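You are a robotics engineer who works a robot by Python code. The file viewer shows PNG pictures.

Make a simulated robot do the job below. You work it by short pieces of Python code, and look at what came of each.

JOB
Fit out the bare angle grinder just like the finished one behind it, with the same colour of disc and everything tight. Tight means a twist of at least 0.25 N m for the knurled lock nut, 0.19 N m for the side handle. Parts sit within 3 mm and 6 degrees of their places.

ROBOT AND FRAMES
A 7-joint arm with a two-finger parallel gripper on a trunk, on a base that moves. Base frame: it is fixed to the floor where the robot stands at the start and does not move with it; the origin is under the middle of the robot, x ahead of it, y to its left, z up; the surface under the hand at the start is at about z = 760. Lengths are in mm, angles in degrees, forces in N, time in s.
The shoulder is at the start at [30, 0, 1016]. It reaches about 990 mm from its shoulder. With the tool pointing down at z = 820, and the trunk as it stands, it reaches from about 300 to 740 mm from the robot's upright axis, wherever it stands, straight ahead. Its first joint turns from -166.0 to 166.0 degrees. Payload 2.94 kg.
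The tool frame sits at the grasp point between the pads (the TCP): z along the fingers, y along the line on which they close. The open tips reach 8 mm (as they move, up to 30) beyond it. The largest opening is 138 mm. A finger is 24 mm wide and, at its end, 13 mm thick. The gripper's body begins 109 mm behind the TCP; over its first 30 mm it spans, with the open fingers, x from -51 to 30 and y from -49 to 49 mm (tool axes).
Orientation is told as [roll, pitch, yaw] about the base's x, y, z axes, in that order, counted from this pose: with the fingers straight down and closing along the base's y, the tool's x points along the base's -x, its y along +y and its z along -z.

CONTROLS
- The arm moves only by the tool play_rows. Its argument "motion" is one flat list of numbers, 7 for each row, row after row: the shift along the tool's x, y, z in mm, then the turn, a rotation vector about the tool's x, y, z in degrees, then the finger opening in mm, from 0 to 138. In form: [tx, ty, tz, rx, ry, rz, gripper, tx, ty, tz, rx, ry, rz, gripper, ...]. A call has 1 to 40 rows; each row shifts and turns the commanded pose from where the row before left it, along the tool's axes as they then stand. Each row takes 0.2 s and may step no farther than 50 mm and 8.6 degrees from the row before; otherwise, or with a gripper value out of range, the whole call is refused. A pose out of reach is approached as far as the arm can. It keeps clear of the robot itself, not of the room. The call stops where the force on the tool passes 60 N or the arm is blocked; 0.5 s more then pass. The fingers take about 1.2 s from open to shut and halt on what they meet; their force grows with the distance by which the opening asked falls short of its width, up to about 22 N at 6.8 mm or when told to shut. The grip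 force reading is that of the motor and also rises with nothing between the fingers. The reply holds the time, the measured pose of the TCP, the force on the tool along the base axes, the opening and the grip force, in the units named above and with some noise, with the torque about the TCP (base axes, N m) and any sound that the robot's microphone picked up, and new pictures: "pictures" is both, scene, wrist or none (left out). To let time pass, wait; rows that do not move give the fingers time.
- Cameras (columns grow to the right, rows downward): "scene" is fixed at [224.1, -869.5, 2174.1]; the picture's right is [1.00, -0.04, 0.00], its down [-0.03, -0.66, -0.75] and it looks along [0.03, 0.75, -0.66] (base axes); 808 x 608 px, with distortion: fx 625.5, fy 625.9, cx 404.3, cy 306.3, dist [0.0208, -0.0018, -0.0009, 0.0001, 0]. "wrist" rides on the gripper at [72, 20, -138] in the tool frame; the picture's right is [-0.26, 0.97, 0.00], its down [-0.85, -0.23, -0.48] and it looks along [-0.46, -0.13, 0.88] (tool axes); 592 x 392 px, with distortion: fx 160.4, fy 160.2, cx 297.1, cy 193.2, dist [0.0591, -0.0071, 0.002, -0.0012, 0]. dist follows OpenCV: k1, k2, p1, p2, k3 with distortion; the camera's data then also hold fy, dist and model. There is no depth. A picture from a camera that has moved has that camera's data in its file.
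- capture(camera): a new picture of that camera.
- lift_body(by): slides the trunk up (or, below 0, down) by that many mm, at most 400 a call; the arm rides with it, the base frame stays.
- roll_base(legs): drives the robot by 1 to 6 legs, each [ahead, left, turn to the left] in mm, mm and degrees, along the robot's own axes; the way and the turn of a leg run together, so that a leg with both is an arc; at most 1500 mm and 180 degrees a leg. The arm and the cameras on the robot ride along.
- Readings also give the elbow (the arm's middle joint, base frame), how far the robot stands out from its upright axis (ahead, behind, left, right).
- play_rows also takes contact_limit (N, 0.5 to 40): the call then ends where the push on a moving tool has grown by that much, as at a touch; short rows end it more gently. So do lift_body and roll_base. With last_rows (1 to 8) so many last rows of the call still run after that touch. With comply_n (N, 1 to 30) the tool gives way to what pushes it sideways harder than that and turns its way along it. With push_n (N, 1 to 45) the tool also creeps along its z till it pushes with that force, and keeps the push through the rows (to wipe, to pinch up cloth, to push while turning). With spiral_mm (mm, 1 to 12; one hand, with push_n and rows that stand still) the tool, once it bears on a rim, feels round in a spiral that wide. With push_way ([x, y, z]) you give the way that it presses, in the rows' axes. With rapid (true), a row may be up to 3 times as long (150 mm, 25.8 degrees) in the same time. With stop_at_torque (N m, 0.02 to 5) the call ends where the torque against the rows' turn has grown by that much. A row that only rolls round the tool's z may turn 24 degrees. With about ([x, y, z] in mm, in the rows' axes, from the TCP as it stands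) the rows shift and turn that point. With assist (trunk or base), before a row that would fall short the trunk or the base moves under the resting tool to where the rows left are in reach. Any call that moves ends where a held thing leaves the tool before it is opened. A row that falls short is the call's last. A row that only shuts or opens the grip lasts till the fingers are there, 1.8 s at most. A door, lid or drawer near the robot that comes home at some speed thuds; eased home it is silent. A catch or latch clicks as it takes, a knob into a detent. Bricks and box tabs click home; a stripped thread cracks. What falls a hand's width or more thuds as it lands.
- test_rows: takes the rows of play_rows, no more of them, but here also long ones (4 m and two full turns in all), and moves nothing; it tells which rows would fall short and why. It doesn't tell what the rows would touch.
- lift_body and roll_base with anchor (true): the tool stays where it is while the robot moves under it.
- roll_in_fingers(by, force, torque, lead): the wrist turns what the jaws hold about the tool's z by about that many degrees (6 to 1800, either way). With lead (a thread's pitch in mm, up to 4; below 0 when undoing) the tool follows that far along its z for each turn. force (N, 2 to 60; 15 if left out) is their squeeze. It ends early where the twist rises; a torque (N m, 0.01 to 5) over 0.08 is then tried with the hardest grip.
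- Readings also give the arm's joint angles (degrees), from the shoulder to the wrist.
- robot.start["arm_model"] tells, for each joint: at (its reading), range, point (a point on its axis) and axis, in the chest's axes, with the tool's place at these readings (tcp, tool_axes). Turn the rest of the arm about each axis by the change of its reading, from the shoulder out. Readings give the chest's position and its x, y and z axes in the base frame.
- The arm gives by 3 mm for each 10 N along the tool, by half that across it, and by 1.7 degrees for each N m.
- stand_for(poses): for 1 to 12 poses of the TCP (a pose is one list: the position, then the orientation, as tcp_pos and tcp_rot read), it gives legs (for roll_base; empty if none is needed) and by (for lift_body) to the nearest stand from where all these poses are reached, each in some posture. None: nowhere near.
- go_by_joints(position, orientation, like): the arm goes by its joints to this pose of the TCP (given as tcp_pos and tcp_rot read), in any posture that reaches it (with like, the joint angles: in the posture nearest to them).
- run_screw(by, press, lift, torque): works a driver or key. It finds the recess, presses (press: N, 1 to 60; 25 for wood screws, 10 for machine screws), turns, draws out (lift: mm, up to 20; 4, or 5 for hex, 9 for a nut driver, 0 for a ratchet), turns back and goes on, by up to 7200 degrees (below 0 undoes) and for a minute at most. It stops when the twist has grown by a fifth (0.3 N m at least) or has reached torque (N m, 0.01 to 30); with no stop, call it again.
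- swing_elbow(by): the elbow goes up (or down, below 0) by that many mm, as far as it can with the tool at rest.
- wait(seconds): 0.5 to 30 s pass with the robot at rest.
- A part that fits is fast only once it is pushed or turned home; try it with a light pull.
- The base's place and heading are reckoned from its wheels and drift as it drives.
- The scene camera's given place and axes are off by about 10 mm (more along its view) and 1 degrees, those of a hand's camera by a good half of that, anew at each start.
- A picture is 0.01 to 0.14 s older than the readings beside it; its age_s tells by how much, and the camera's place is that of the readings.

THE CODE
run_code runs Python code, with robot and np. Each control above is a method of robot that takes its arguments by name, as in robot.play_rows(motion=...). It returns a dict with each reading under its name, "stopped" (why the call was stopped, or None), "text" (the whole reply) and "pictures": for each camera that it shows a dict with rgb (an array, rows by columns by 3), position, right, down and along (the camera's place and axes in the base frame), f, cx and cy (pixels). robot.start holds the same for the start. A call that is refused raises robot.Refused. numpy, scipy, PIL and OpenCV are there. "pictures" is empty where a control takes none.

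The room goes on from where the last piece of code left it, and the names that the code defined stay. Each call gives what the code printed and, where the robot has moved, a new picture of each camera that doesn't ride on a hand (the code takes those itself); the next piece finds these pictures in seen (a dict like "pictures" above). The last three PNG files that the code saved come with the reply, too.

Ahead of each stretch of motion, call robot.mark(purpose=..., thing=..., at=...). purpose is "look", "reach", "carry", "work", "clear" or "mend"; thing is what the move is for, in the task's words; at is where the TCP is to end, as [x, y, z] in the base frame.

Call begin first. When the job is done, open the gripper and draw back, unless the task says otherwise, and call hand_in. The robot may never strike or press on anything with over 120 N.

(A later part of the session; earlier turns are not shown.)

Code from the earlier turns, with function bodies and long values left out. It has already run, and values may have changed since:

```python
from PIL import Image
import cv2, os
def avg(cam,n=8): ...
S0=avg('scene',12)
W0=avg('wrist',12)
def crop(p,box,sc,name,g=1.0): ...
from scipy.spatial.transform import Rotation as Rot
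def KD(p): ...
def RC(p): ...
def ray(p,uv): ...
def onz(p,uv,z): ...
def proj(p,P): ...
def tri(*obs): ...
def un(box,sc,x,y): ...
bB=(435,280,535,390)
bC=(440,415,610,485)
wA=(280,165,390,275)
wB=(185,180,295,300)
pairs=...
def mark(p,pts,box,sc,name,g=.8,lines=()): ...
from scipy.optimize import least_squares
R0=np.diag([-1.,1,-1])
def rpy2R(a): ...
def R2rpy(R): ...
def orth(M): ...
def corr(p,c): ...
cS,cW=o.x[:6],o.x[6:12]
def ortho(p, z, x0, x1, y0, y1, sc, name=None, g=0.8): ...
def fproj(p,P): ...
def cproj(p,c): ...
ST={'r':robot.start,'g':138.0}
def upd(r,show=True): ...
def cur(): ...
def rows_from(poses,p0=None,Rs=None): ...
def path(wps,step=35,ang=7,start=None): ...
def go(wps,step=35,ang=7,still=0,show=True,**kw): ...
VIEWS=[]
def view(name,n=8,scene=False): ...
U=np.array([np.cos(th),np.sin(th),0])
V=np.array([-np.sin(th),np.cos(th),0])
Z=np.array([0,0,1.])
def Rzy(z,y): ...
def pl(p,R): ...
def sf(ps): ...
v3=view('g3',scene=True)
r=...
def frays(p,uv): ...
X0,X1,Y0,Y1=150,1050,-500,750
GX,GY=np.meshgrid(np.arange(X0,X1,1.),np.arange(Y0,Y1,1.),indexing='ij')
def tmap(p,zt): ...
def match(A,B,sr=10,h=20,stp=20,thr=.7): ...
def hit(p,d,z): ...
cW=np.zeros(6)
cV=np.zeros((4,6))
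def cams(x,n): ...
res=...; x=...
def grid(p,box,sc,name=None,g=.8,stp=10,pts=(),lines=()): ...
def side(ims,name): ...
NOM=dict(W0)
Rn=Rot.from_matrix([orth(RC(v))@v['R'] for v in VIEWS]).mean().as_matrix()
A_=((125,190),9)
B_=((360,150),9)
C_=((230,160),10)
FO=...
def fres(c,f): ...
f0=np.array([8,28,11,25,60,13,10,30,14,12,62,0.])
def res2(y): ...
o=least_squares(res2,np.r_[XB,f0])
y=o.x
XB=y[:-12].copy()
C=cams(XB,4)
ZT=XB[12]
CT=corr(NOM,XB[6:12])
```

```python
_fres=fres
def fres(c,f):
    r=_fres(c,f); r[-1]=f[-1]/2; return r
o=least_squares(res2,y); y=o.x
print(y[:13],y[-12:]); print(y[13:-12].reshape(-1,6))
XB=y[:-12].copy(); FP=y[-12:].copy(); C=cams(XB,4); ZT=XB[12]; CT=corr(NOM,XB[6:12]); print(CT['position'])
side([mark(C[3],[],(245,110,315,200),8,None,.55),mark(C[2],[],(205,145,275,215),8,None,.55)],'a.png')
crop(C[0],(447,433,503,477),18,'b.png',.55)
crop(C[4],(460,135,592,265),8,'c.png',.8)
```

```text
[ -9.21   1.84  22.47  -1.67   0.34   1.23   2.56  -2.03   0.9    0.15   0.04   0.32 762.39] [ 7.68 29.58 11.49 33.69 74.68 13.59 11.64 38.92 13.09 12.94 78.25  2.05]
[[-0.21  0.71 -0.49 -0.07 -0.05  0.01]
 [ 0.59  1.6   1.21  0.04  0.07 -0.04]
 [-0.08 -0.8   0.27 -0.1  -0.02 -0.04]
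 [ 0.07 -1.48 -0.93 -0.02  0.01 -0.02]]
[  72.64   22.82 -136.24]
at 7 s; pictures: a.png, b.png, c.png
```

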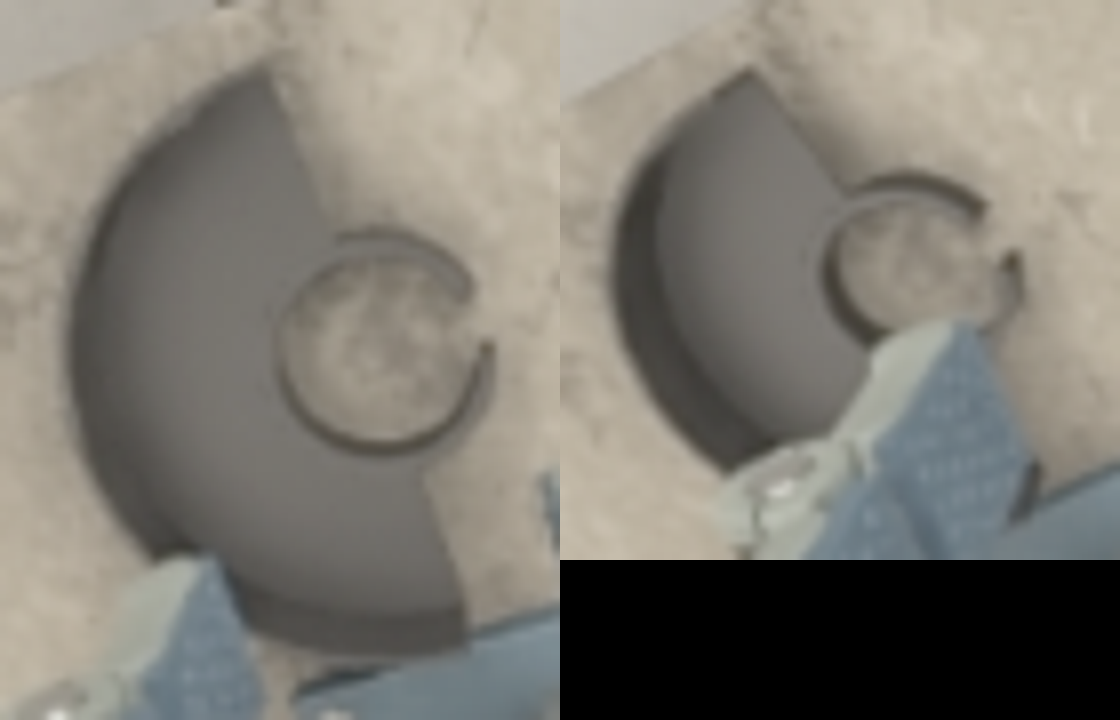

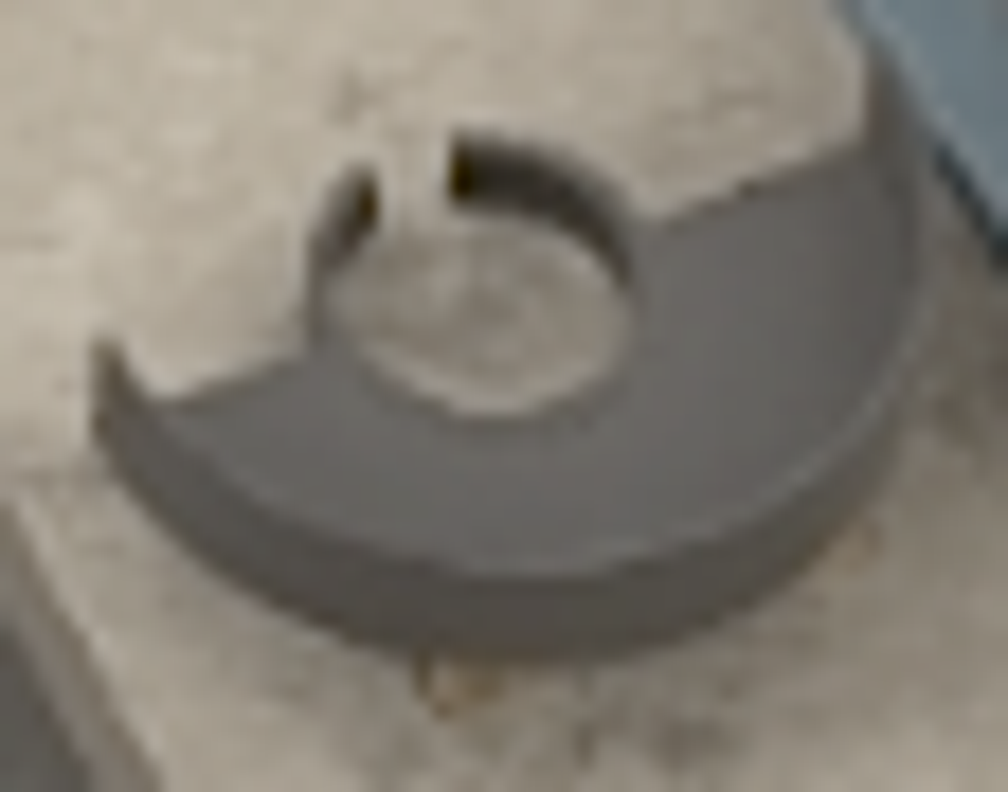

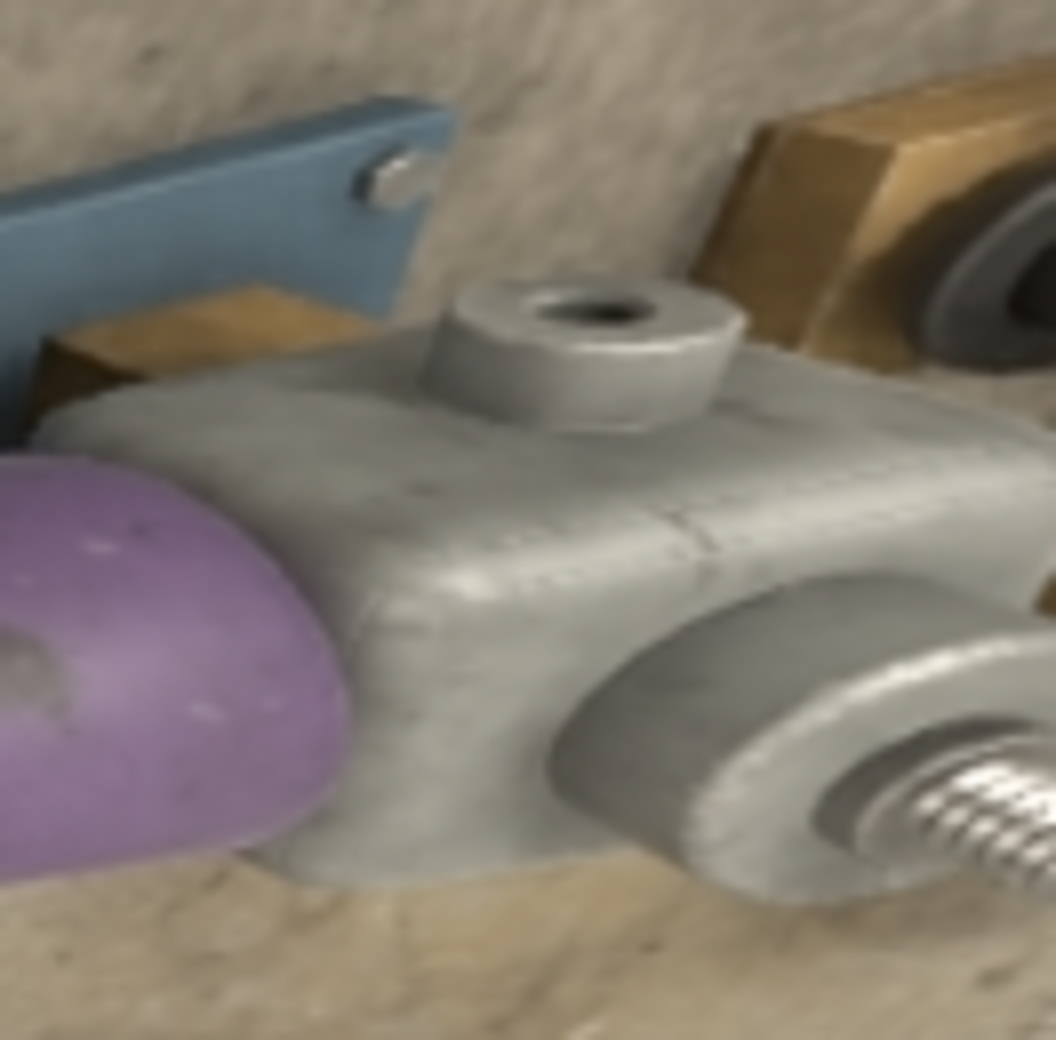

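```python
def circ(c,r,n=Z,a0=0,a1=360,e1=None,N=120):
    n=np.array(n,float)
    if e1 is None: e1=np.array([1.,0,0]) if abs(n[2])>.8 else Z
    e1=e1-n*(n@e1); e1=e1/np.linalg.norm(e1); e2=np.cross(n,e1)
    t=np.radians(np.linspace(a0,a1,N)); return np.array(c,float)+r*(np.outer(np.cos(t),e1)+np.outer(np.sin(t),e2))
def cdist(q,uv):
    if len(q)==1: return list(q[0]-uv)
    a=q[:-1];d=q[1:]-a;L=(d*d).sum(1)+1e-12;t=np.clip(((uv-a)*d).sum(1)/L,0,1);e=uv-(a+t[:,None]*d);n=np.linalg.norm(e,axis=1);i=n.argmin()
    return [n[i]*np.sign(d[i,0]*e[i,1]-d[i,1]*e[i,0])]
def fit(model,x0,obs,prior=None,names=None):
    def rs(x):
        m=model(x); r=[]
        for cam,b,sc,dd in obs:
            for k,pts in dd.items():
                q=fproj(cam,m[k])
                for u,v in pts: r+=cdist(q,np.array(un(b,sc,u,v)))
        r=np.array(r)/.5
        return np.r_[r,prior(x)] if prior else r
    o=least_squares(rs,np.array(x0,float),loss='soft_l1',f_scale=2,diff_step=None)
    sd=np.sqrt(np.diag(np.linalg.pinv(o.jac.T@o.jac)))
    print(' '.join(f'{n}={a:.1f}±{s:.1f}' for n,a,s in zip(names.split(),o.x,sd)),'rms px',round(float(np.sqrt(np.mean(o.fun**2))*.5),2))
    return o.x
def dirv(a): return np.array([np.cos(np.radians(a)),np.sin(np.radians(a)),0])
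def gmodel(x):
    cx,cy,a,zp,zw,Ro,ri,ro,ha,zb,zu=x; c=lambda z:np.array([cx,cy,z]); m=a-90
    return dict(wo=circ(c(zw),Ro,Z,m-ha,m+ha),wi=circ(c(zp),Ro-3,Z,m-ha,m+ha),wb=circ(c(zu),Ro,Z,m-ha,m+ha),ci=circ(c(zp),ri),co=circ(c(zp),ro),cb=circ(c(zb),ri),
      eL=np.array([c(zp)+20*dirv(m-ha),c(zp)+70*dirv(m-ha)]),eR=np.array([c(zp)+20*dirv(m+ha),c(zp)+70*dirv(m+ha)]),tL=np.array([c(zw)+Ro*dirv(m-ha)]),tR=np.array([c(zw)+Ro*dirv(m+ha)]))
gobs=[(C[4],(280,85),8,dict(tL=[(388,113)],tR=[(522,864)],wo=[(300,158),(215,222),(150,300),(103,400),(82,500),(85,590),(110,680),(160,760),(210,812),(450,878)],eL=[(372,150),(385,240),(405,345)],eR=[(465,655),(475,740),(490,815)],
 ci=[(430,382),(380,395),(335,445),(480,390),(530,425),(420,632),(480,620),(535,580),(558,520)],co=[(582,512),(560,580),(510,628),(572,435),(540,392)],cb=[(420,612),(480,592),(525,540)])),
(C[3],(245,110),8,dict(tL=[(268,63)],tR=[(470,650)],wo=[(190,105),(120,180),(78,260),(63,350),(75,440),(115,520),(300,645),(380,657)],eL=[(290,130),(325,225)],eR=[(425,480),(445,550),(462,610)],wi=[(300,600),(380,615),(440,612)],
 ci=[(380,256),(320,275),(440,275),(275,350),(310,425),(380,456),(450,432)],cb=[(380,438),(440,418),(478,360),(320,415)])),
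(C[0],(447,433),18,dict(wo=[(520,575),(300,520),(760,505)],wb=[(520,668),(300,615),(130,480),(760,590)],eL=[(180,400),(290,360)],eR=[(660,222),(840,152)],ci=[(490,418),(380,380),(600,370)])),
(C[2],(205-70,145),8,dict(wo=[(680,120),(630,190),(610,270),(635,360),(690,440)],wi=[(660,200),(660,290),(700,380),(760,430)],eL=[(780,105),(830,175)]))]
G=fit(gmodel,[436,85,18,772,790,63,21,25,92,762,770],gobs,names='cx cy a zp zw Ro ri ro ha zb zu')
def hmodel(x):
    cx,cy,a,zh,zn,rn,zs,rs,zt,rt,db,zb,rb,vb=x; c=lambda z:np.array([cx,cy,z]); u=dirv(a); v=dirv(a+90); h=c(zb)-db*u+vb*v
    return dict(nb=circ(c(zh),rn),nt=circ(c(zn),rn),sb=circ(c(zn),rs),st=circ(c(zs),rs),top=circ(c(zt),rt),bo=circ(h,rb,u))
hobs=[(C[4],(460,135),8,dict(nb=[(548,770),(580,705),(680,635),(800,585),(880,575)],nt=[(682,840),(720,770),(830,695),(950,645),(1030,632),(730,890),(810,907),(900,895)],sb=[(812,815),(850,770),(940,725),(1000,716)],st=[(853,830),(890,785),(970,745),(880,862)],bo=[(452,305),(500,285),(600,278),(700,292),(748,325),(700,346),(600,352),(500,337)])),
(C[3],(390,130),6,dict(nb=[(283,480),(300,440),(360,400),(420,385)],nt=[(325,520),(345,470),(410,425),(480,410),(545,425),(350,560),(410,575),(460,568)],sb=[(395,515),(420,480),(470,463)],top=[(553,597),(575,575),(610,568),(628,580),(605,603),(575,612)],bo=[(232,238),(260,222),(320,217),(365,238),(330,255),(270,258)])),
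(C[1],(280,165),9,dict(nb=[(435,635),(460,580),(530,542),(590,552)],nt=[(447,680),(475,620),(550,585),(630,600),(665,690),(630,735),(475,740)],sb=[(505,680),(520,652),(560,640)],top=[(570,790),(595,815),(622,790),(595,770)],bo=[(353,405),(372,368),(415,347),(447,372),(425,405),(385,422)])),
(C[0],(435,280),9,dict(nt=[(366,700),(385,740),(435,757),(485,740),(505,700)],nb=[(435,782),(390,768),(480,765)]))]
for P in [((C[4],un((460,135),8,403,178)),(C[3],un((390,130),6,280,155)),(C[1],un(wA,9,507,208)),(C[0],un(bB,9,252,872))),((C[1],un(wB,9,518,562)),(C[0],un(bC,7,492,250)),(C[3],un((0,0),2,575,401)))]: print(tri(*P))
H=fit(hmodel,[489,307,19,858,872,21,875,10,903,6,48,833,11,0],hobs,prior=lambda x:[(x[2]-19.05)/.2],names='cx cy a zh zn rn zs rs zt rt db zb rb vb')
side([mark(C[4],[],(280,85,380,205),6,None,.55,list(gmodel(G).values())),mark(C[3],[],(245,110,315,200),8,None,.55,list(gmodel(G).values()))],'a.png')
side([mark(C[3],[],(410,155,505,240),7,None,.8,list(hmodel(H).values())),mark(C[1],[],(305,195,370,260),9,None,.8,list(hmodel(H).values()))],'b.png')
```

```text
cx=436.5±0.2 cy=81.5±0.2 a=19.1±0.2 zp=776.6±0.6 zw=796.7±0.7 Ro=63.5±0.3 ri=22.3±0.2 ro=26.3±0.4 ha=90.0±0.3 zb=761.8±1.5 zu=776.8±1.4 rms px 0.48
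(array([439.42, 327.71, 776.46]), [array([-0.38,  0.14]), array([-0.22, -0.07]), array([-0.04,  0.01]), array([-0.08, -0.2 ])])
(array([529.31,  69.22, 776.89]), [array([ 0.3 , -0.34]), array([-0.04, -0.31]), array([-0.67,  0.2 ])])
cx=488.6±0.2 cy=307.6±0.3 a=19.0±0.2 zh=862.9±0.3 zn=875.9±0.2 rn=22.1±0.2 zs=873.2±0.4 rs=9.3±0.3 zt=905.0±0.3 rt=5.5±0.2 db=47.1±0.5 zb=832.8±0.5 rb=11.3±0.2 vb=0.1±0.7 rms px 0.86
at 7 s; pictures: a.png, b.png
```

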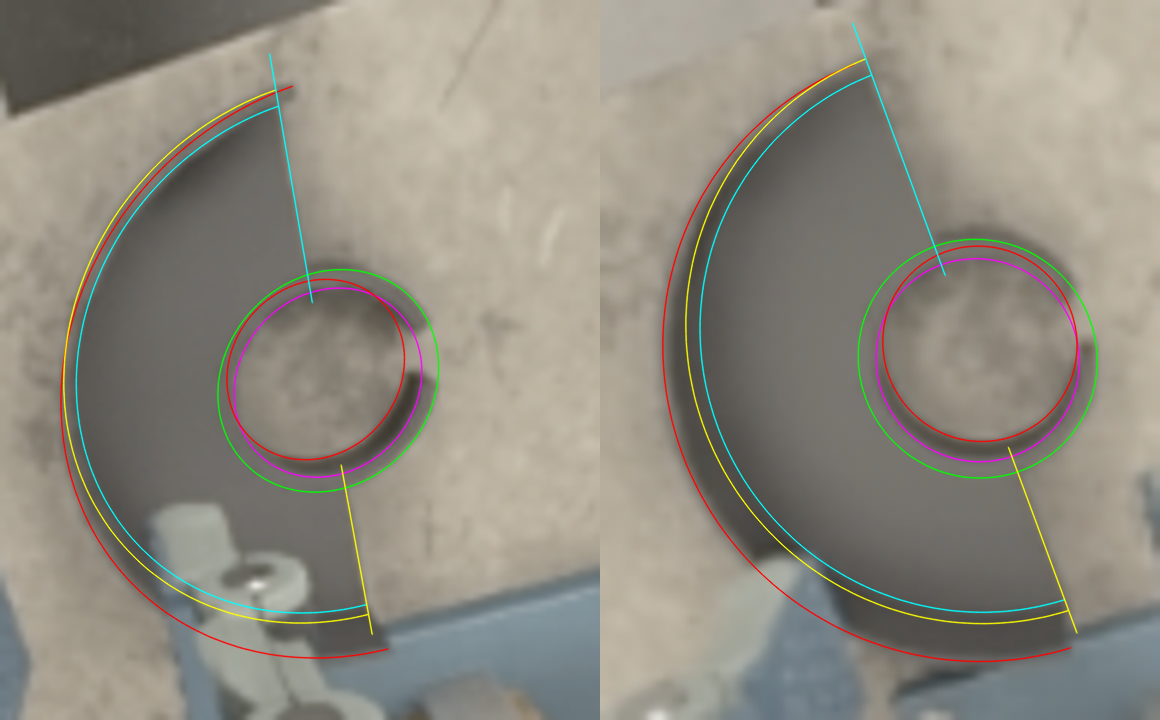

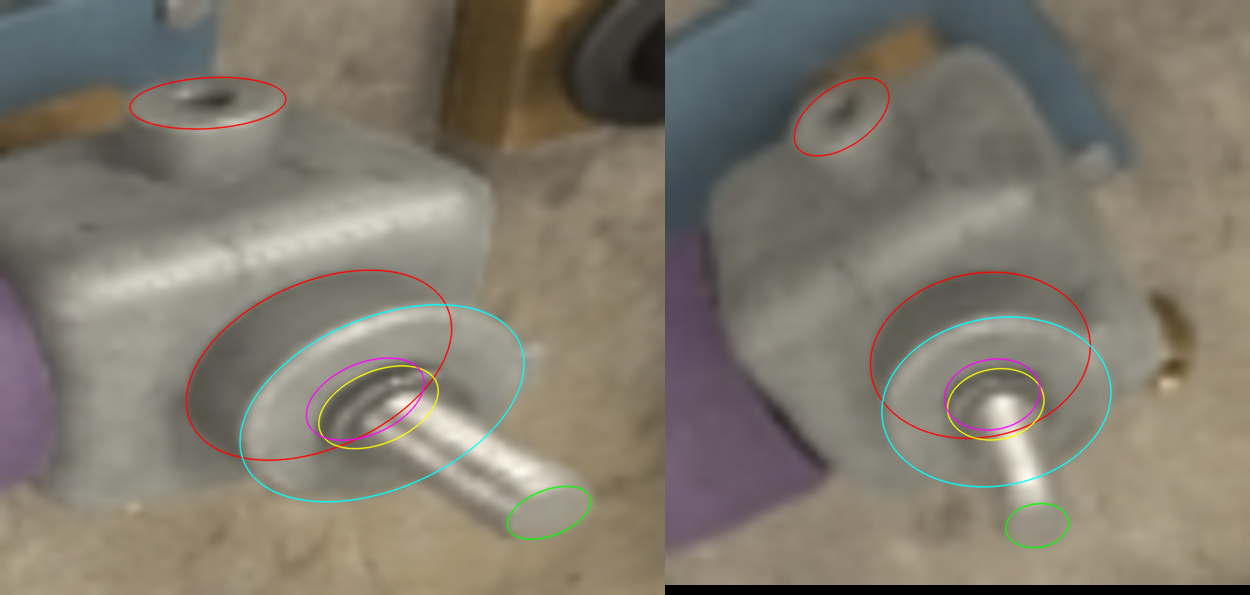

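```python
U=dirv(19.1);V=dirv(109.1)
RG=rpy2R([0,0,19.1]); gp=np.array([G[0],G[1],810.])-61.5*V
robot.mark(purpose='reach',thing='guard',at=list(gp))
go([(gp+25*Z,RG,20),(gp,RG,20)],step=20,still=2)
v4=view('g4')
def live(v):
    return corr(v,XB[6:12])
mark(live(v4),[],(240,90,420,260),5,'a.png',.6,list(gmodel(G).values()));
```

```text
t 8.1 pos [456.4, 22.3, 811.2] rot [0.0, -0.3, 19.0] F [0.7, 0.2, 0.1] M [0.01, 0.0, -0.01] w 20.2 gf 0.1 stop None {'mean force': [-0.07, 0.37, -0.02], "joints allow a turn about the tool's z of": [240.0, -210.0]}
at 8 s; pictures: scene, a.png
```

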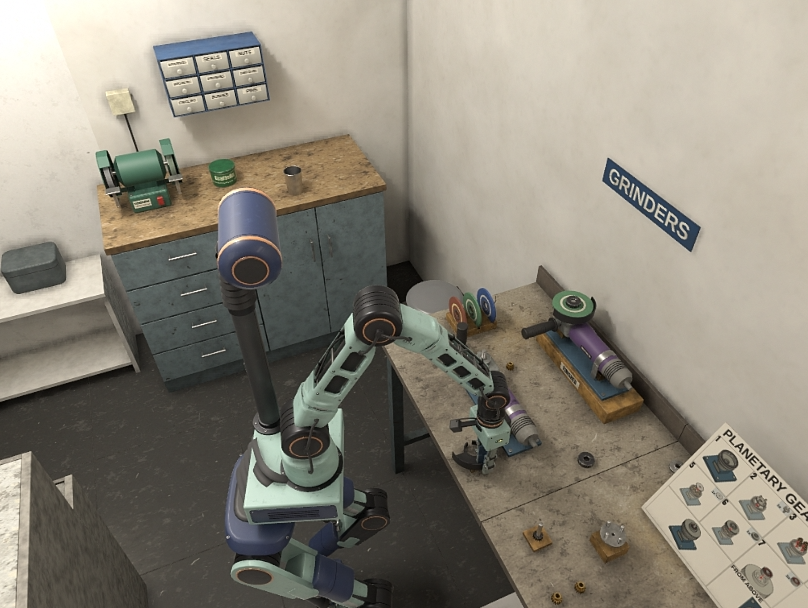

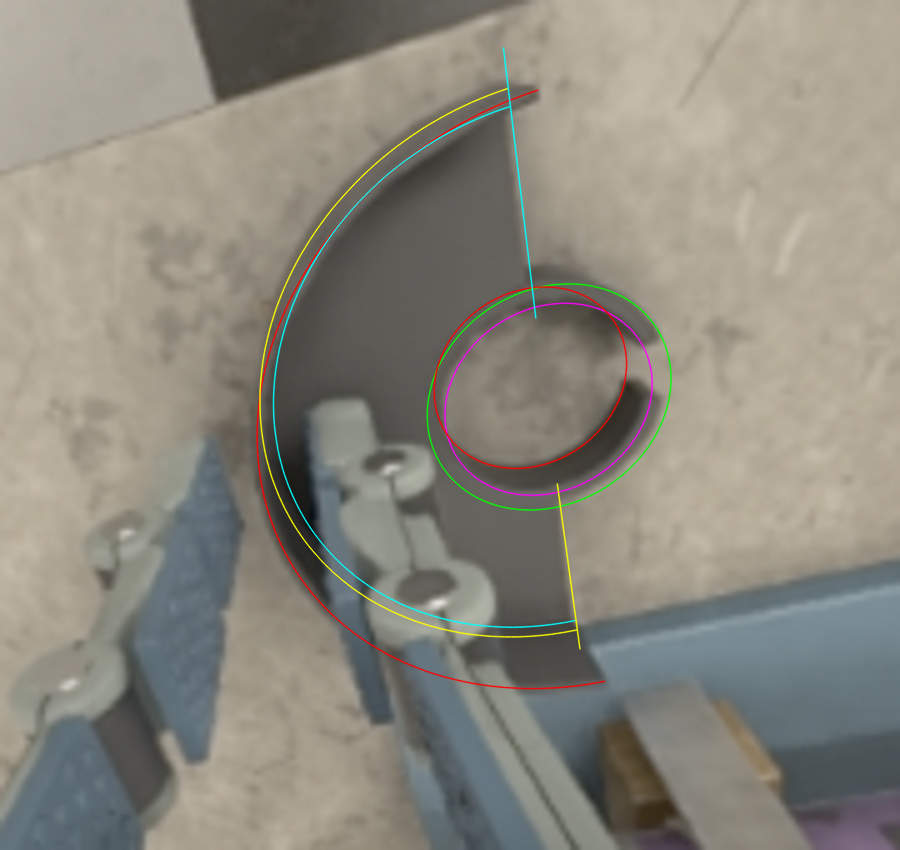

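```python
REF=[tmap(c,ZT) for c in C]
def locate(v,srs=(10,4),init=None,pp=(3,.3),refs=None,show=True):
    c0=live(v) if init is None else init; x=np.zeros(6); refs=refs or REF
    for sr in srs:
        m=tmap(corr(c0,x),ZT); ms=[(r_['p'],match(r_,m,sr,stp=16)) for r_ in refs]; ms=[(hit(p,q[0],ZT),q[1],q[2]) for p,q in ms if q is not None]
        A=np.vstack([q[0] for q in ms]);B=np.vstack([q[1] for q in ms]);s=np.concatenate([q[2] for q in ms])
        def rs(x):
            e=(A-hit(corr(c0,x),B,ZT))/s[:,None]; n=np.linalg.norm(e,axis=1)+1e-9
            return np.r_[(e*(np.sqrt(np.log1p(n*n))/n)[:,None]).ravel(),x[:3]/pp[0],x[3:]/pp[1]]
        o=least_squares(rs,x); x=o.x
    c=corr(c0,x); R=orth(RC(c)).T@orth(RC(CT)); p=c['position']-R@CT['position']; c['tp']=p; c['tR']=R
    if show: print(v['name'],'n',len(A),'rms',round(np.sqrt(2*o.cost/len(o.fun)),2),'tool',p,R2rpy(R),'minus reading',p-v['tcp'],np.degrees(Rot.from_matrix(R@v['R'].T).as_rotvec()))
    return c
c4=locate(v4); print(gp, c4['tR'].T@(np.array([G[0],G[1],G[3]])-c4['tp']))
```

```text
g4 n 693 rms 0.24 tool [453.97  22.85 810.23] [-0.04 -0.38 18.99] minus reading [-2.43  0.55 -0.97] [-0.01 -0.08 -0.01]
[456.63  23.35 810.  ] [-2.34 61.12 33.56]
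at 8 s; pictures: none, as the robot has not moved
```

```python
def rows(*rr,show=True,**kw):
    r=robot.play_rows(motion=[float(a) for q in rr for a in q],**kw); ST['g']=float(rr[-1][6]); return upd(r,show)
rows([-2.3,-.2,1.2,0,0,0,13],[0,0,0,0,0,0,13],[0,0,0,0,0,0,0],[0,0,0,0,0,0,0],[0,0,0,0,0,0,0])
v5=view('g5'); c5=locate(v5)
mark(c5,[],(240,90,420,260),5,'a.png',.6,list(gmodel(G).values()));
```

```text
t 9.5 pos [457.7, 24.2, 808.9] rot [-0.1, -0.3, 18.9] F [-0.4, -0.2, -0.3] M [-0.06, -0.06, -0.05] w 3.4 gf 19.2 stop None {'mean force': [0.18, -0.13, -0.15], "joints allow a turn about the tool's z of": [240.0, -210.0]}
g5 n 703 rms 0.23 tool [456.22  23.64 808.93] [-0.07 -0.33 18.95] minus reading [-1.48 -0.56  0.03] [ 0.04 -0.02  0.05]
at 10 s; pictures: scene, a.png
```

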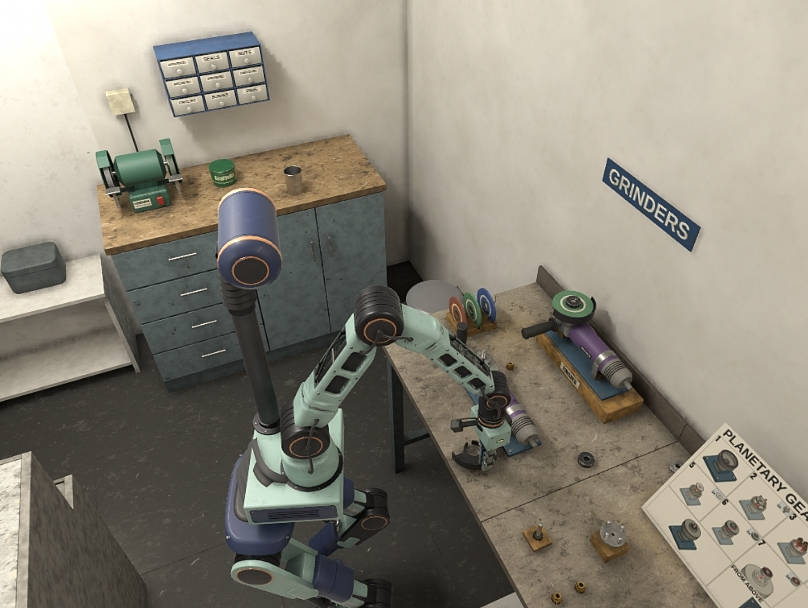

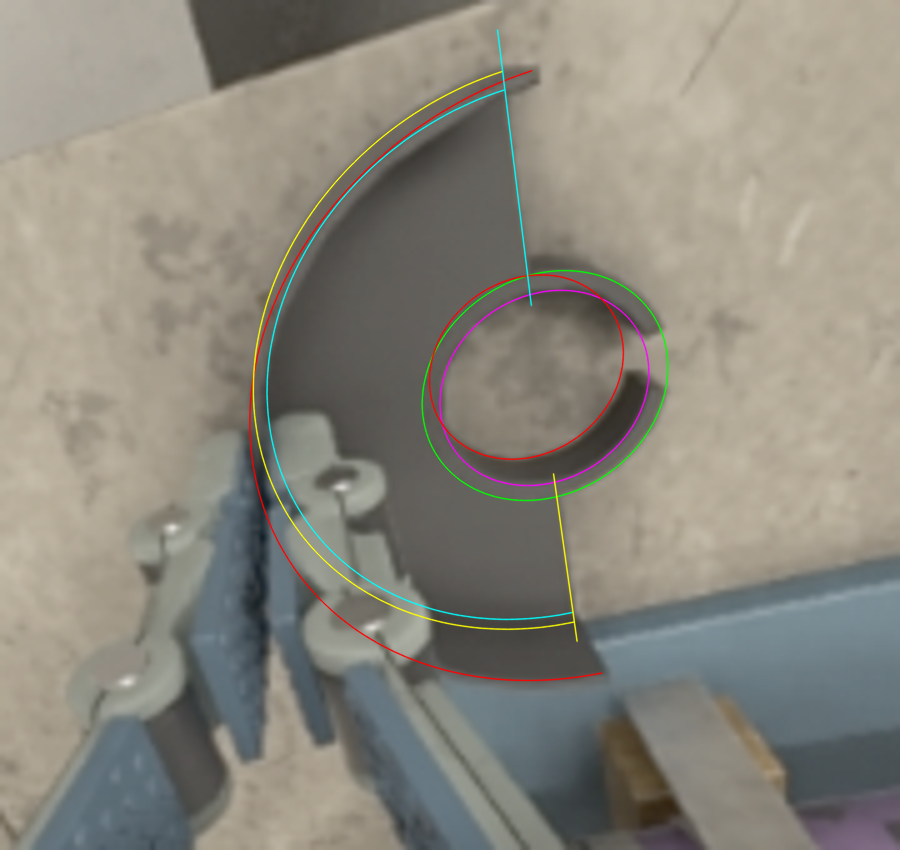

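```python
SP=np.array([H[0],H[1],0.]); tg=SP-61.3*V
robot.mark(purpose='carry',thing='guard',at=list(tg+910*Z))
p,_=cur()
go([(p+35*Z,RG,0),(p+115*Z+60*V+15*U,RG,0),(tg-45*V-30*U+962*Z,RG,0),(tg+961*Z,RG,0)],step=35,still=3)
v6=view('g6',scene=True); c6=locate(v6)
crop(v6,(0,0,592,392),2,'b.png')
mark(c6,[],(240,90,420,260),6,'a.png',.6,list(hmodel(H).values()));
```

```text
t 11.4 pos [479.6, 161.4, 957.2] rot [-0.2, 0.3, 19.4] F [-0.3, 0.2, -1.1] M [-0.02, 0.04, -0.03] w 0.0 gf 16.2 stop stopped in row 8: the held thing left the tool; the commanded pose is now the measured one {"joints allow a turn about the tool's z of": [180.0, -220.0], 'heard': 'thud', 'stopped in row 8': 'the held thing left the tool; the commanded pose is now the measured one'}
g6 n 1904 rms 0.28 tool [477.1  159.37 956.84] [-0.12  0.4  19.43] minus reading [-2.5  -2.03 -0.36] [0.04 0.12 0.03]
at 12 s; pictures: scene, b.png, a.png
```

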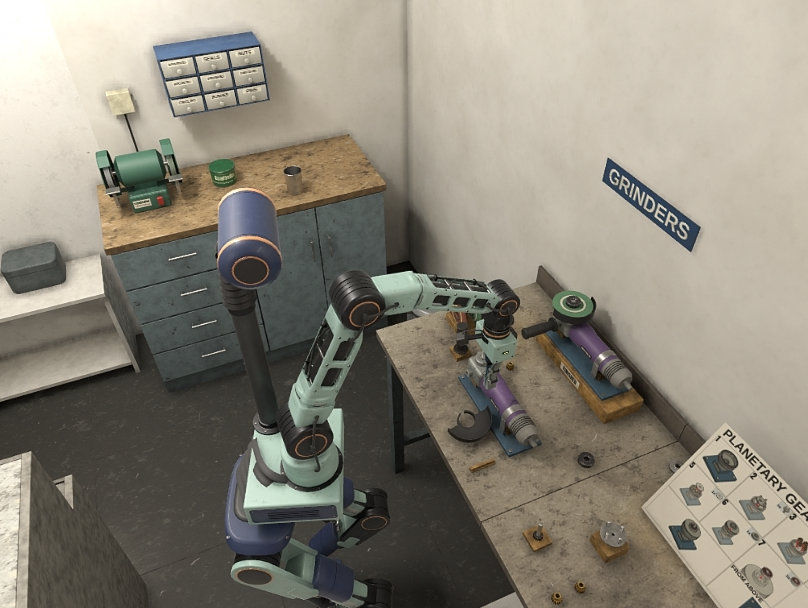

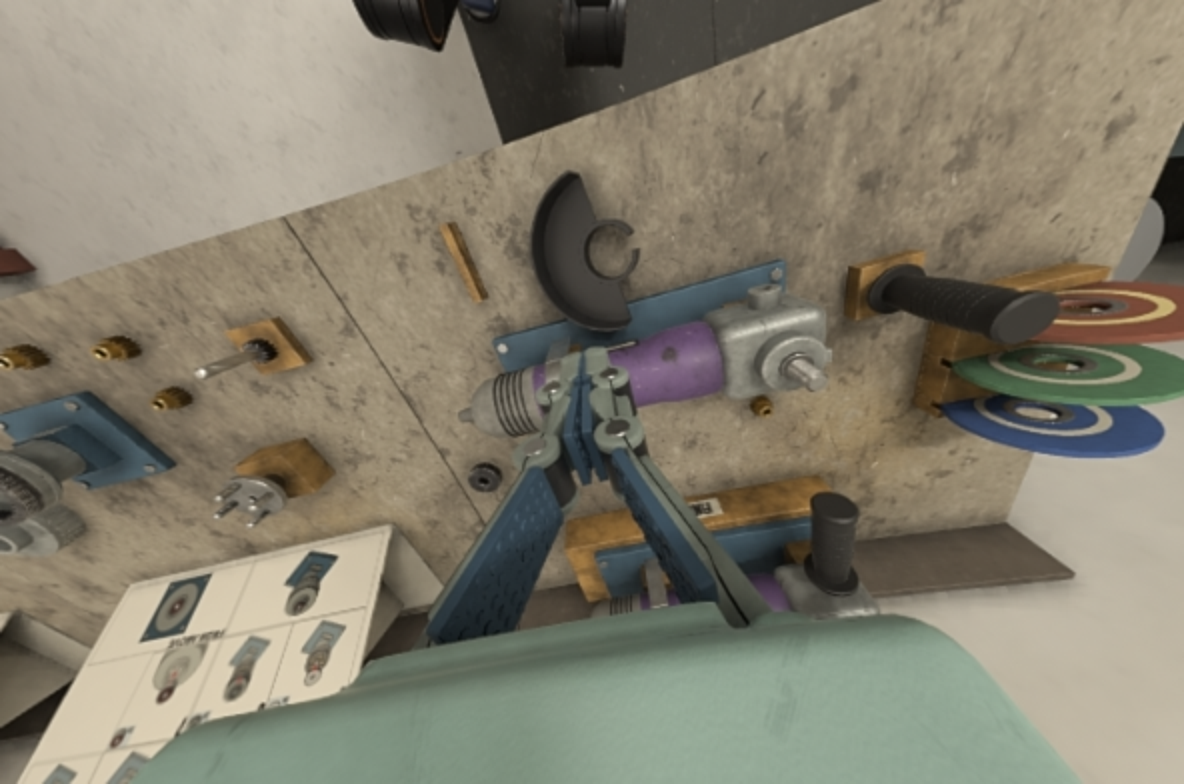

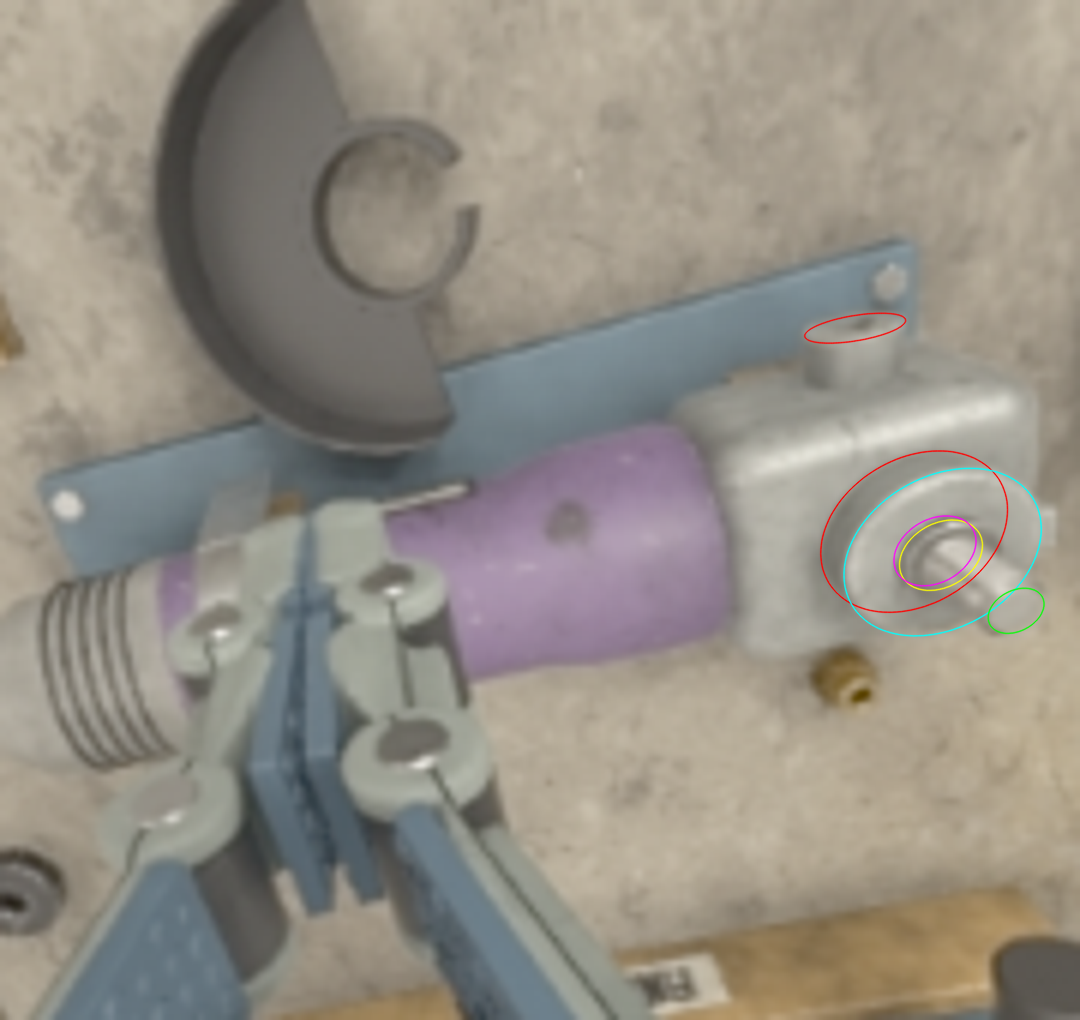

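```python
upd(robot.wait(seconds=0.5)); v6=view('g6b',scene=True); c6=locate(v6); s6=corr(v6['scene'],XB[:6])
crop(v6,(255,78,335,175),10,'a.png',.55); crop(s6,(442,402,498,448),18,'b.png',.55); crop(v6,(345,130,435,215),11,'c.png',1.2)
```

```text
t 12.2 pos [479.6, 161.3, 957.2] rot [-0.2, 0.3, 19.4] F [0.0, 0.4, -0.5] M [0.02, 0.02, 0.01] w 0.0 gf 15.8 stop None {'mean force': [-0.12, 0.07, -0.06]}
g6b n 1897 rms 0.28 tool [477.2  159.39 956.67] [-0.12  0.4  19.45] minus reading [-2.4  -1.91 -0.53] [0.04 0.12 0.05]
at 12 s; pictures: scene, a.png, b.png, c.png
```

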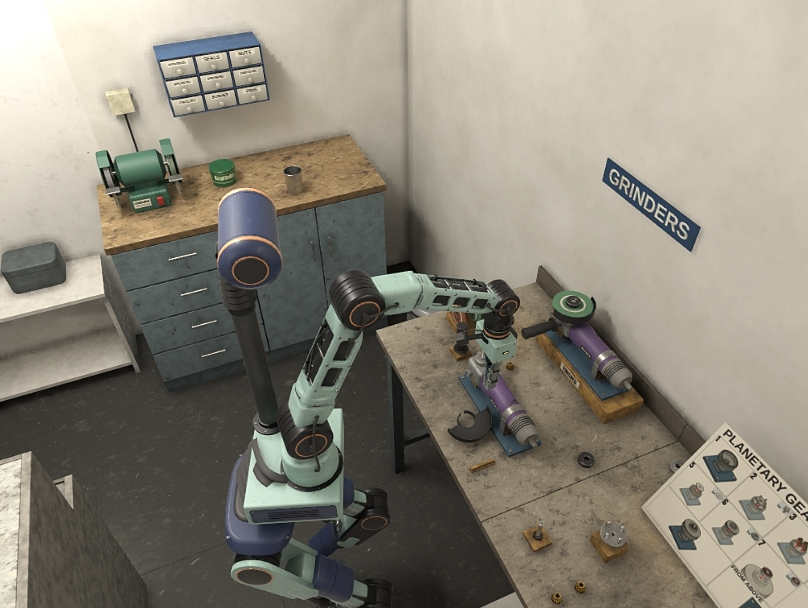

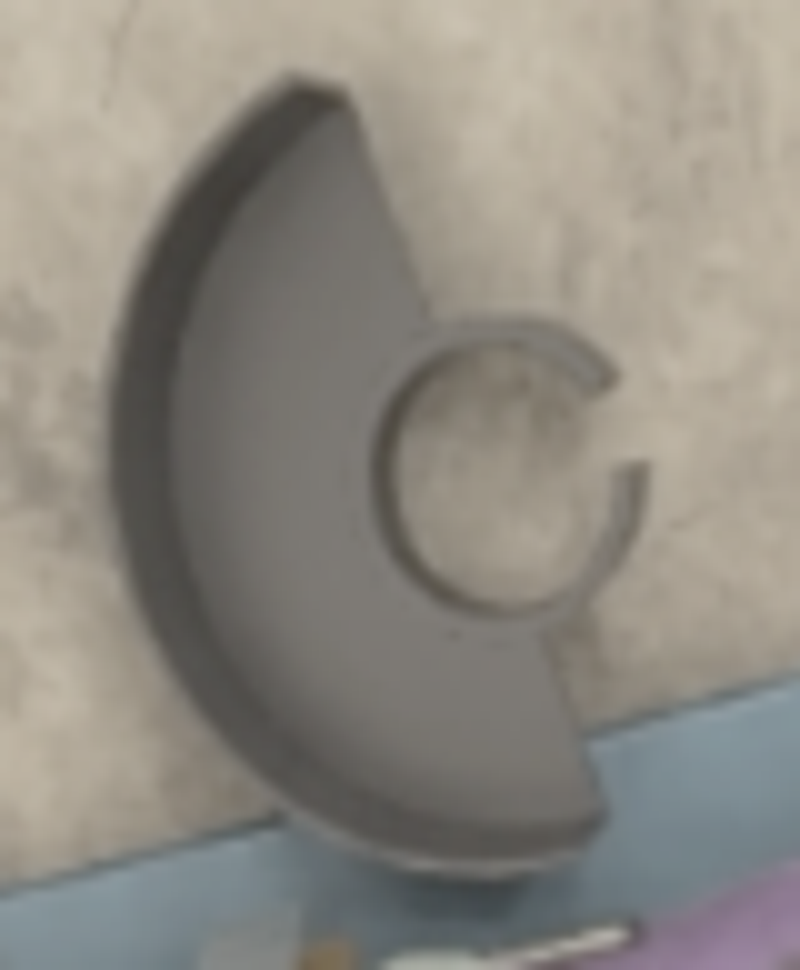

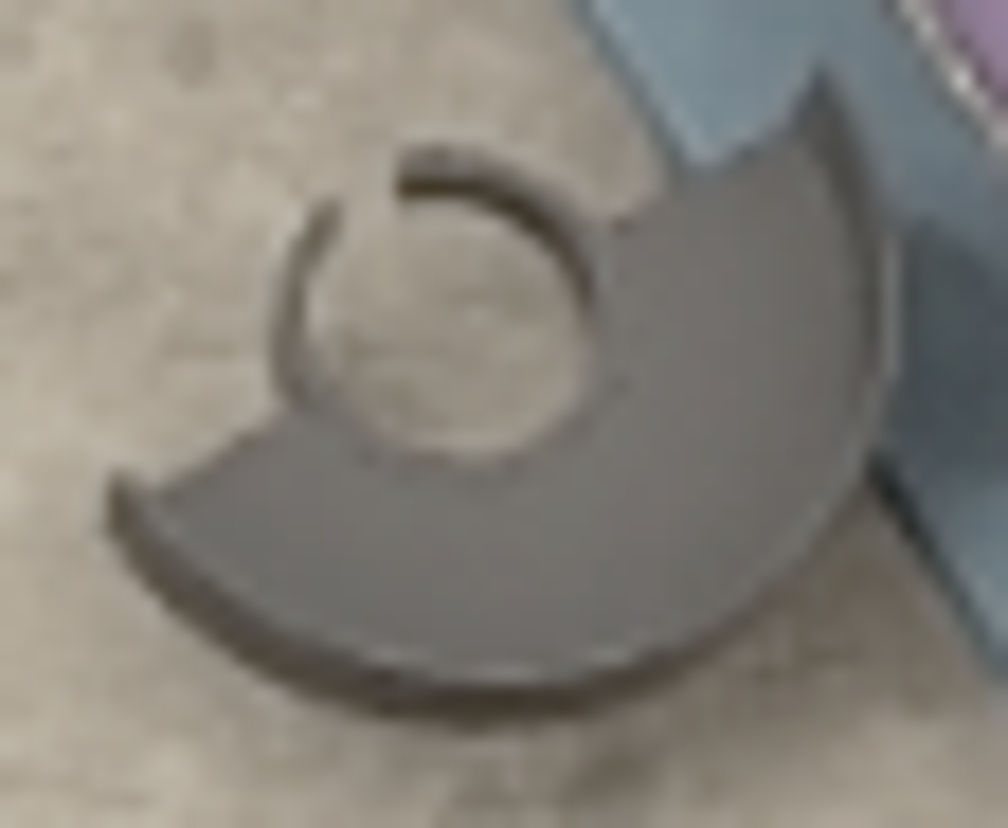

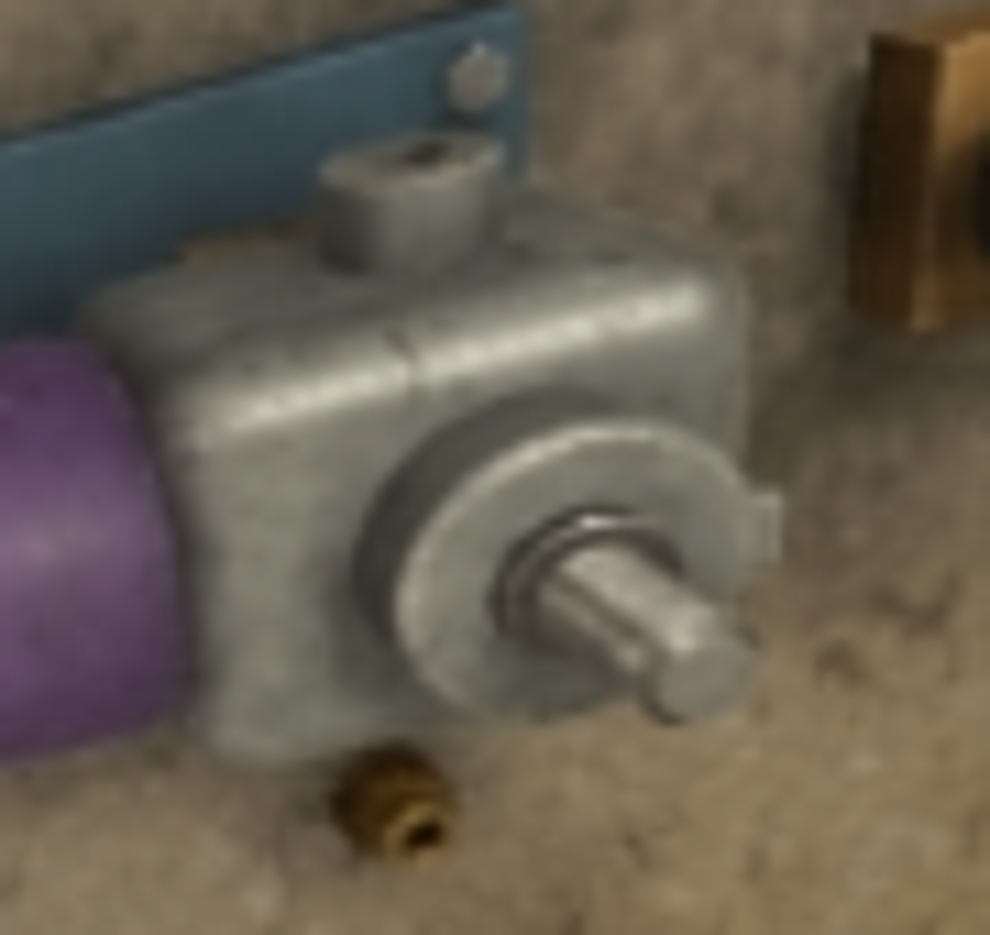

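```python
def gbody(hw=20,Ro=63.8,ri=22.4,ro=26.4,hb=14,ga=15):
    O=np.zeros(3)
    return dict(wo=circ(O+hw*Z,Ro,Z,180,360),wi=circ(O,Ro-3,Z,180,360),wb=circ(O-2.5*Z,Ro,Z,180,360),ci=circ(O,ri,Z,90+ga,450-ga),co=circ(O,ro,Z,90+ga,450-ga),cb=circ(O-hb*Z,ri,Z,90+ga,450-ga),
      eL=np.array([[-26.,0,0],[-64,0,0]]),eR=np.array([[26.,0,0],[64,0,0]]),tL=np.array([[-Ro,0,hw]]),tR=np.array([[Ro,0,hw]]),gL=np.array([ro*dirv(90+ga)]),gR=np.array([ro*dirv(90-ga)]))
def eul(a): return Rot.from_euler('xyz',a,degrees=True).as_matrix()
def gm6(x):
    R=eul(x[3:6]); return {k:v@R.T+x[:3] for k,v in gbody(*x[6:]).items()}
gobs2=[(c6,(255,78),10,dict(tL=[(293,68)],wo=[(215,150),(150,255),(112,370),(105,480),(130,610),(200,740),(290,825),(400,875),(480,882),(550,872)],wi=[(290,145),(215,255),(175,380),(172,500),(205,630),(280,740),(400,812),(500,826),(580,815)],
 eL=[(355,115),(390,215),(425,305)],eR=[(548,650),(575,725),(600,790)],ci=[(372,470),(385,400),(430,355),(390,545),(450,603),(520,618),(500,340),(560,365),(612,500),(595,560)],co=[(500,313),(570,335),(640,520),(605,582)],gL=[(620,378)],gR=[(652,460)],cb=[(400,460),(412,395),(420,535),(470,590)])),
(s6,(442,402),18,dict(wb=[(480,732),(330,705),(190,620),(650,700)],wo=[(480,690),(320,658),(640,668),(900,300)],eL=[(180,480),(280,415)],eR=[(630,212),(760,140)],ci=[(470,462),(360,435),(310,330),(570,410),(480,180),(560,235)],co=[(272,320),(450,143)],cb=[(450,200),(530,230)],tR=[(822,60)],tL=[(112,465)]))]
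G2=fit(gm6,[420,165,780,15,0,22,20,63.8,22.4,26.4,14,15],gobs2,prior=lambda x:(x[6:]-[20,63.8,22.4,26.4,14,15])/[1,.4,.3,.4,1.5,3],names='x y z r p yw hw Ro ri ro hb ga')
side([mark(c6,[],(255,78,335,175),7,None,.55,list(gm6(G2).values())),mark(s6,[],(442,402,498,448),11,None,.55,list(gm6(G2).values()))],'a.png')
m=gm6(G2); print({k:(round(v[:,2].min(),1),round(v[:,2].max(),1)) for k,v in m.items()})
for q in [(778,490),(780,555),(745,497),(752,562)]:
    P=onz(c6,un((345,130),11,*q),875)-SP; print(P@U,P@V)
```

```text
x=430.4±0.2 y=170.3±0.2 z=783.9±0.7 r=15.6±0.9 p=-6.5±0.8 yw=26.8±0.3 hw=20.8±0.7 Ro=64.5±0.3 ri=22.4±0.2 ro=27.1±0.3 hb=15.0±1.2 ga=14.1±1.2 rms px 0.47
{'wo': (np.float64(785.2), np.float64(811.1)), 'wi': (np.float64(766.1), np.float64(790.9)), 'wb': (np.float64(762.8), np.float64(788.8)), 'ci': (np.float64(777.4), np.float64(790.4)), 'co': (np.float64(776.1), np.float64(791.8)), 'cb': (np.float64(763.1), np.float64(776.1)), 'eL': (np.float64(776.7), np.float64(781.0)), 'eR': (np.float64(786.9), np.float64(791.1)), 'tL': (np.float64(796.6), np.float64(796.6)), 'tR': (np.float64(811.1), np.float64(811.1)), 'gL': (np.float64(790.2), np.float64(790.2)), 'gR': (np.float64(791.7), np.float64(791.7))}
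-5.689302040289661 25.067535148464824
3.922801083150795 25.91870891979727
-5.753636593783033 21.223670896985883
4.052264643150451 22.60910981612607
at 12 s; pictures: a.png
```

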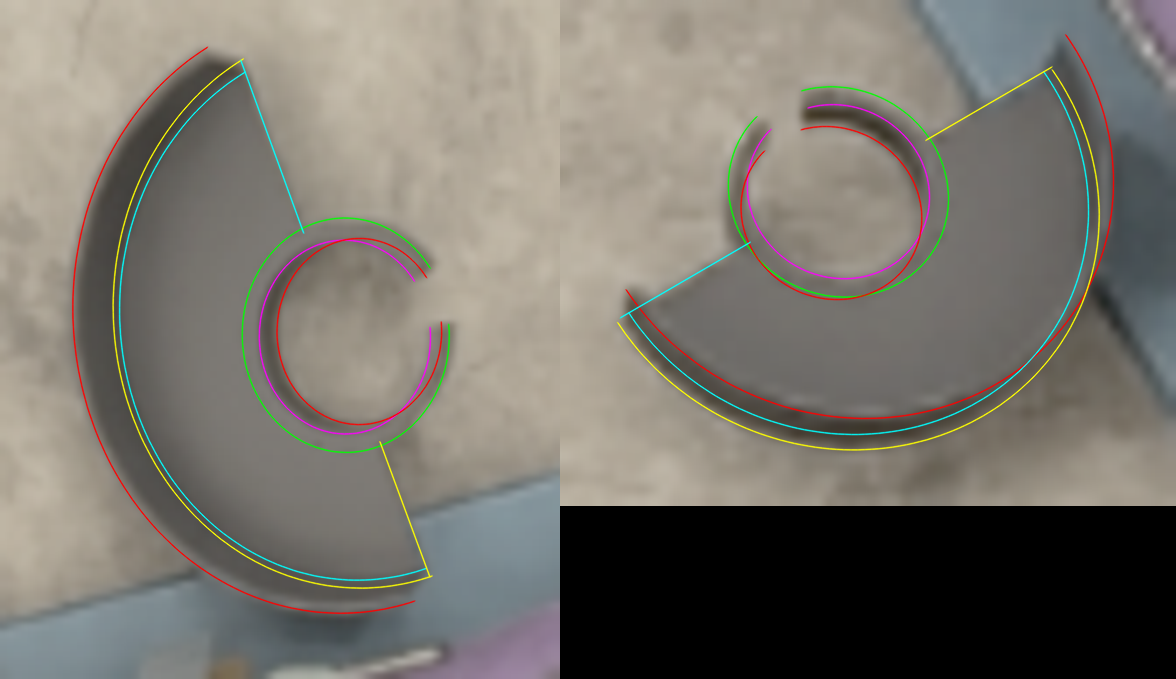

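```python
def got(c,wps,step=35,ang=7,still=2,show=True,**kw):
    st=(c['tp'],c['tR']); ps=path(wps,step,ang,start=st); ps+=[ps[-1]]*still
    r=robot.play_rows(motion=rows_from(ps,*st),**kw); ST['g']=ps[-1][2]; return upd(r,show)
def look(name,scene=False,**kw):
    v=view(name,scene=scene); c=locate(v,**kw); CAM[name]=c
    if scene: c['S']=corr(v['scene'],XB[:6])
    return c
CAM={'g4':c4,'g5':c5,'g6':c6}
Rg=eul(G2[3:6]); gp=G2[:3]+Rg@[0,-62.3,33]; Rt=Rg@R0
robot.mark(purpose='mend',thing='guard',at=list(gp))
got(c6,[(gp+Rg@[0,0,32],Rt,16)],step=30,ang=5,still=3)
c7=look('g7')
mark(c7,[],(240,70,420,240),6,'a.png',.55,list(gm6(G2).values())); crop(c7,(270,80,390,230),7,'b.png',.55)
```

```text
t 14.0 pos [461.4, 99.1, 829.2] rot [15.5, -6.4, 26.7] F [0.0, -0.7, -0.4] M [0.02, 0.03, 0.01] w 16.0 gf 0.0 stop None {'mean force': [-0.05, 0.1, -0.37], "joints allow a turn about the tool's z of": [250.0, -200.0]}
code11:24: RuntimeWarning: overflow encountered in square
  smin=np.sqrt(np.maximum((a+d)/2-np.sqrt(((a-d)/2)**2+b*b),1e-6))
code11:24: RuntimeWarning: overflow encountered in multiply
  smin=np.sqrt(np.maximum((a+d)/2-np.sqrt(((a-d)/2)**2+b*b),1e-6))
g7 n 879 rms 0.26 tool [459.95  99.76 830.02] [15.58 -6.45 26.65] minus reading [-1.45  0.66  0.82] [ 0.09 -0.01 -0.04]
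at 14 s; pictures: scene, a.png, b.png
```

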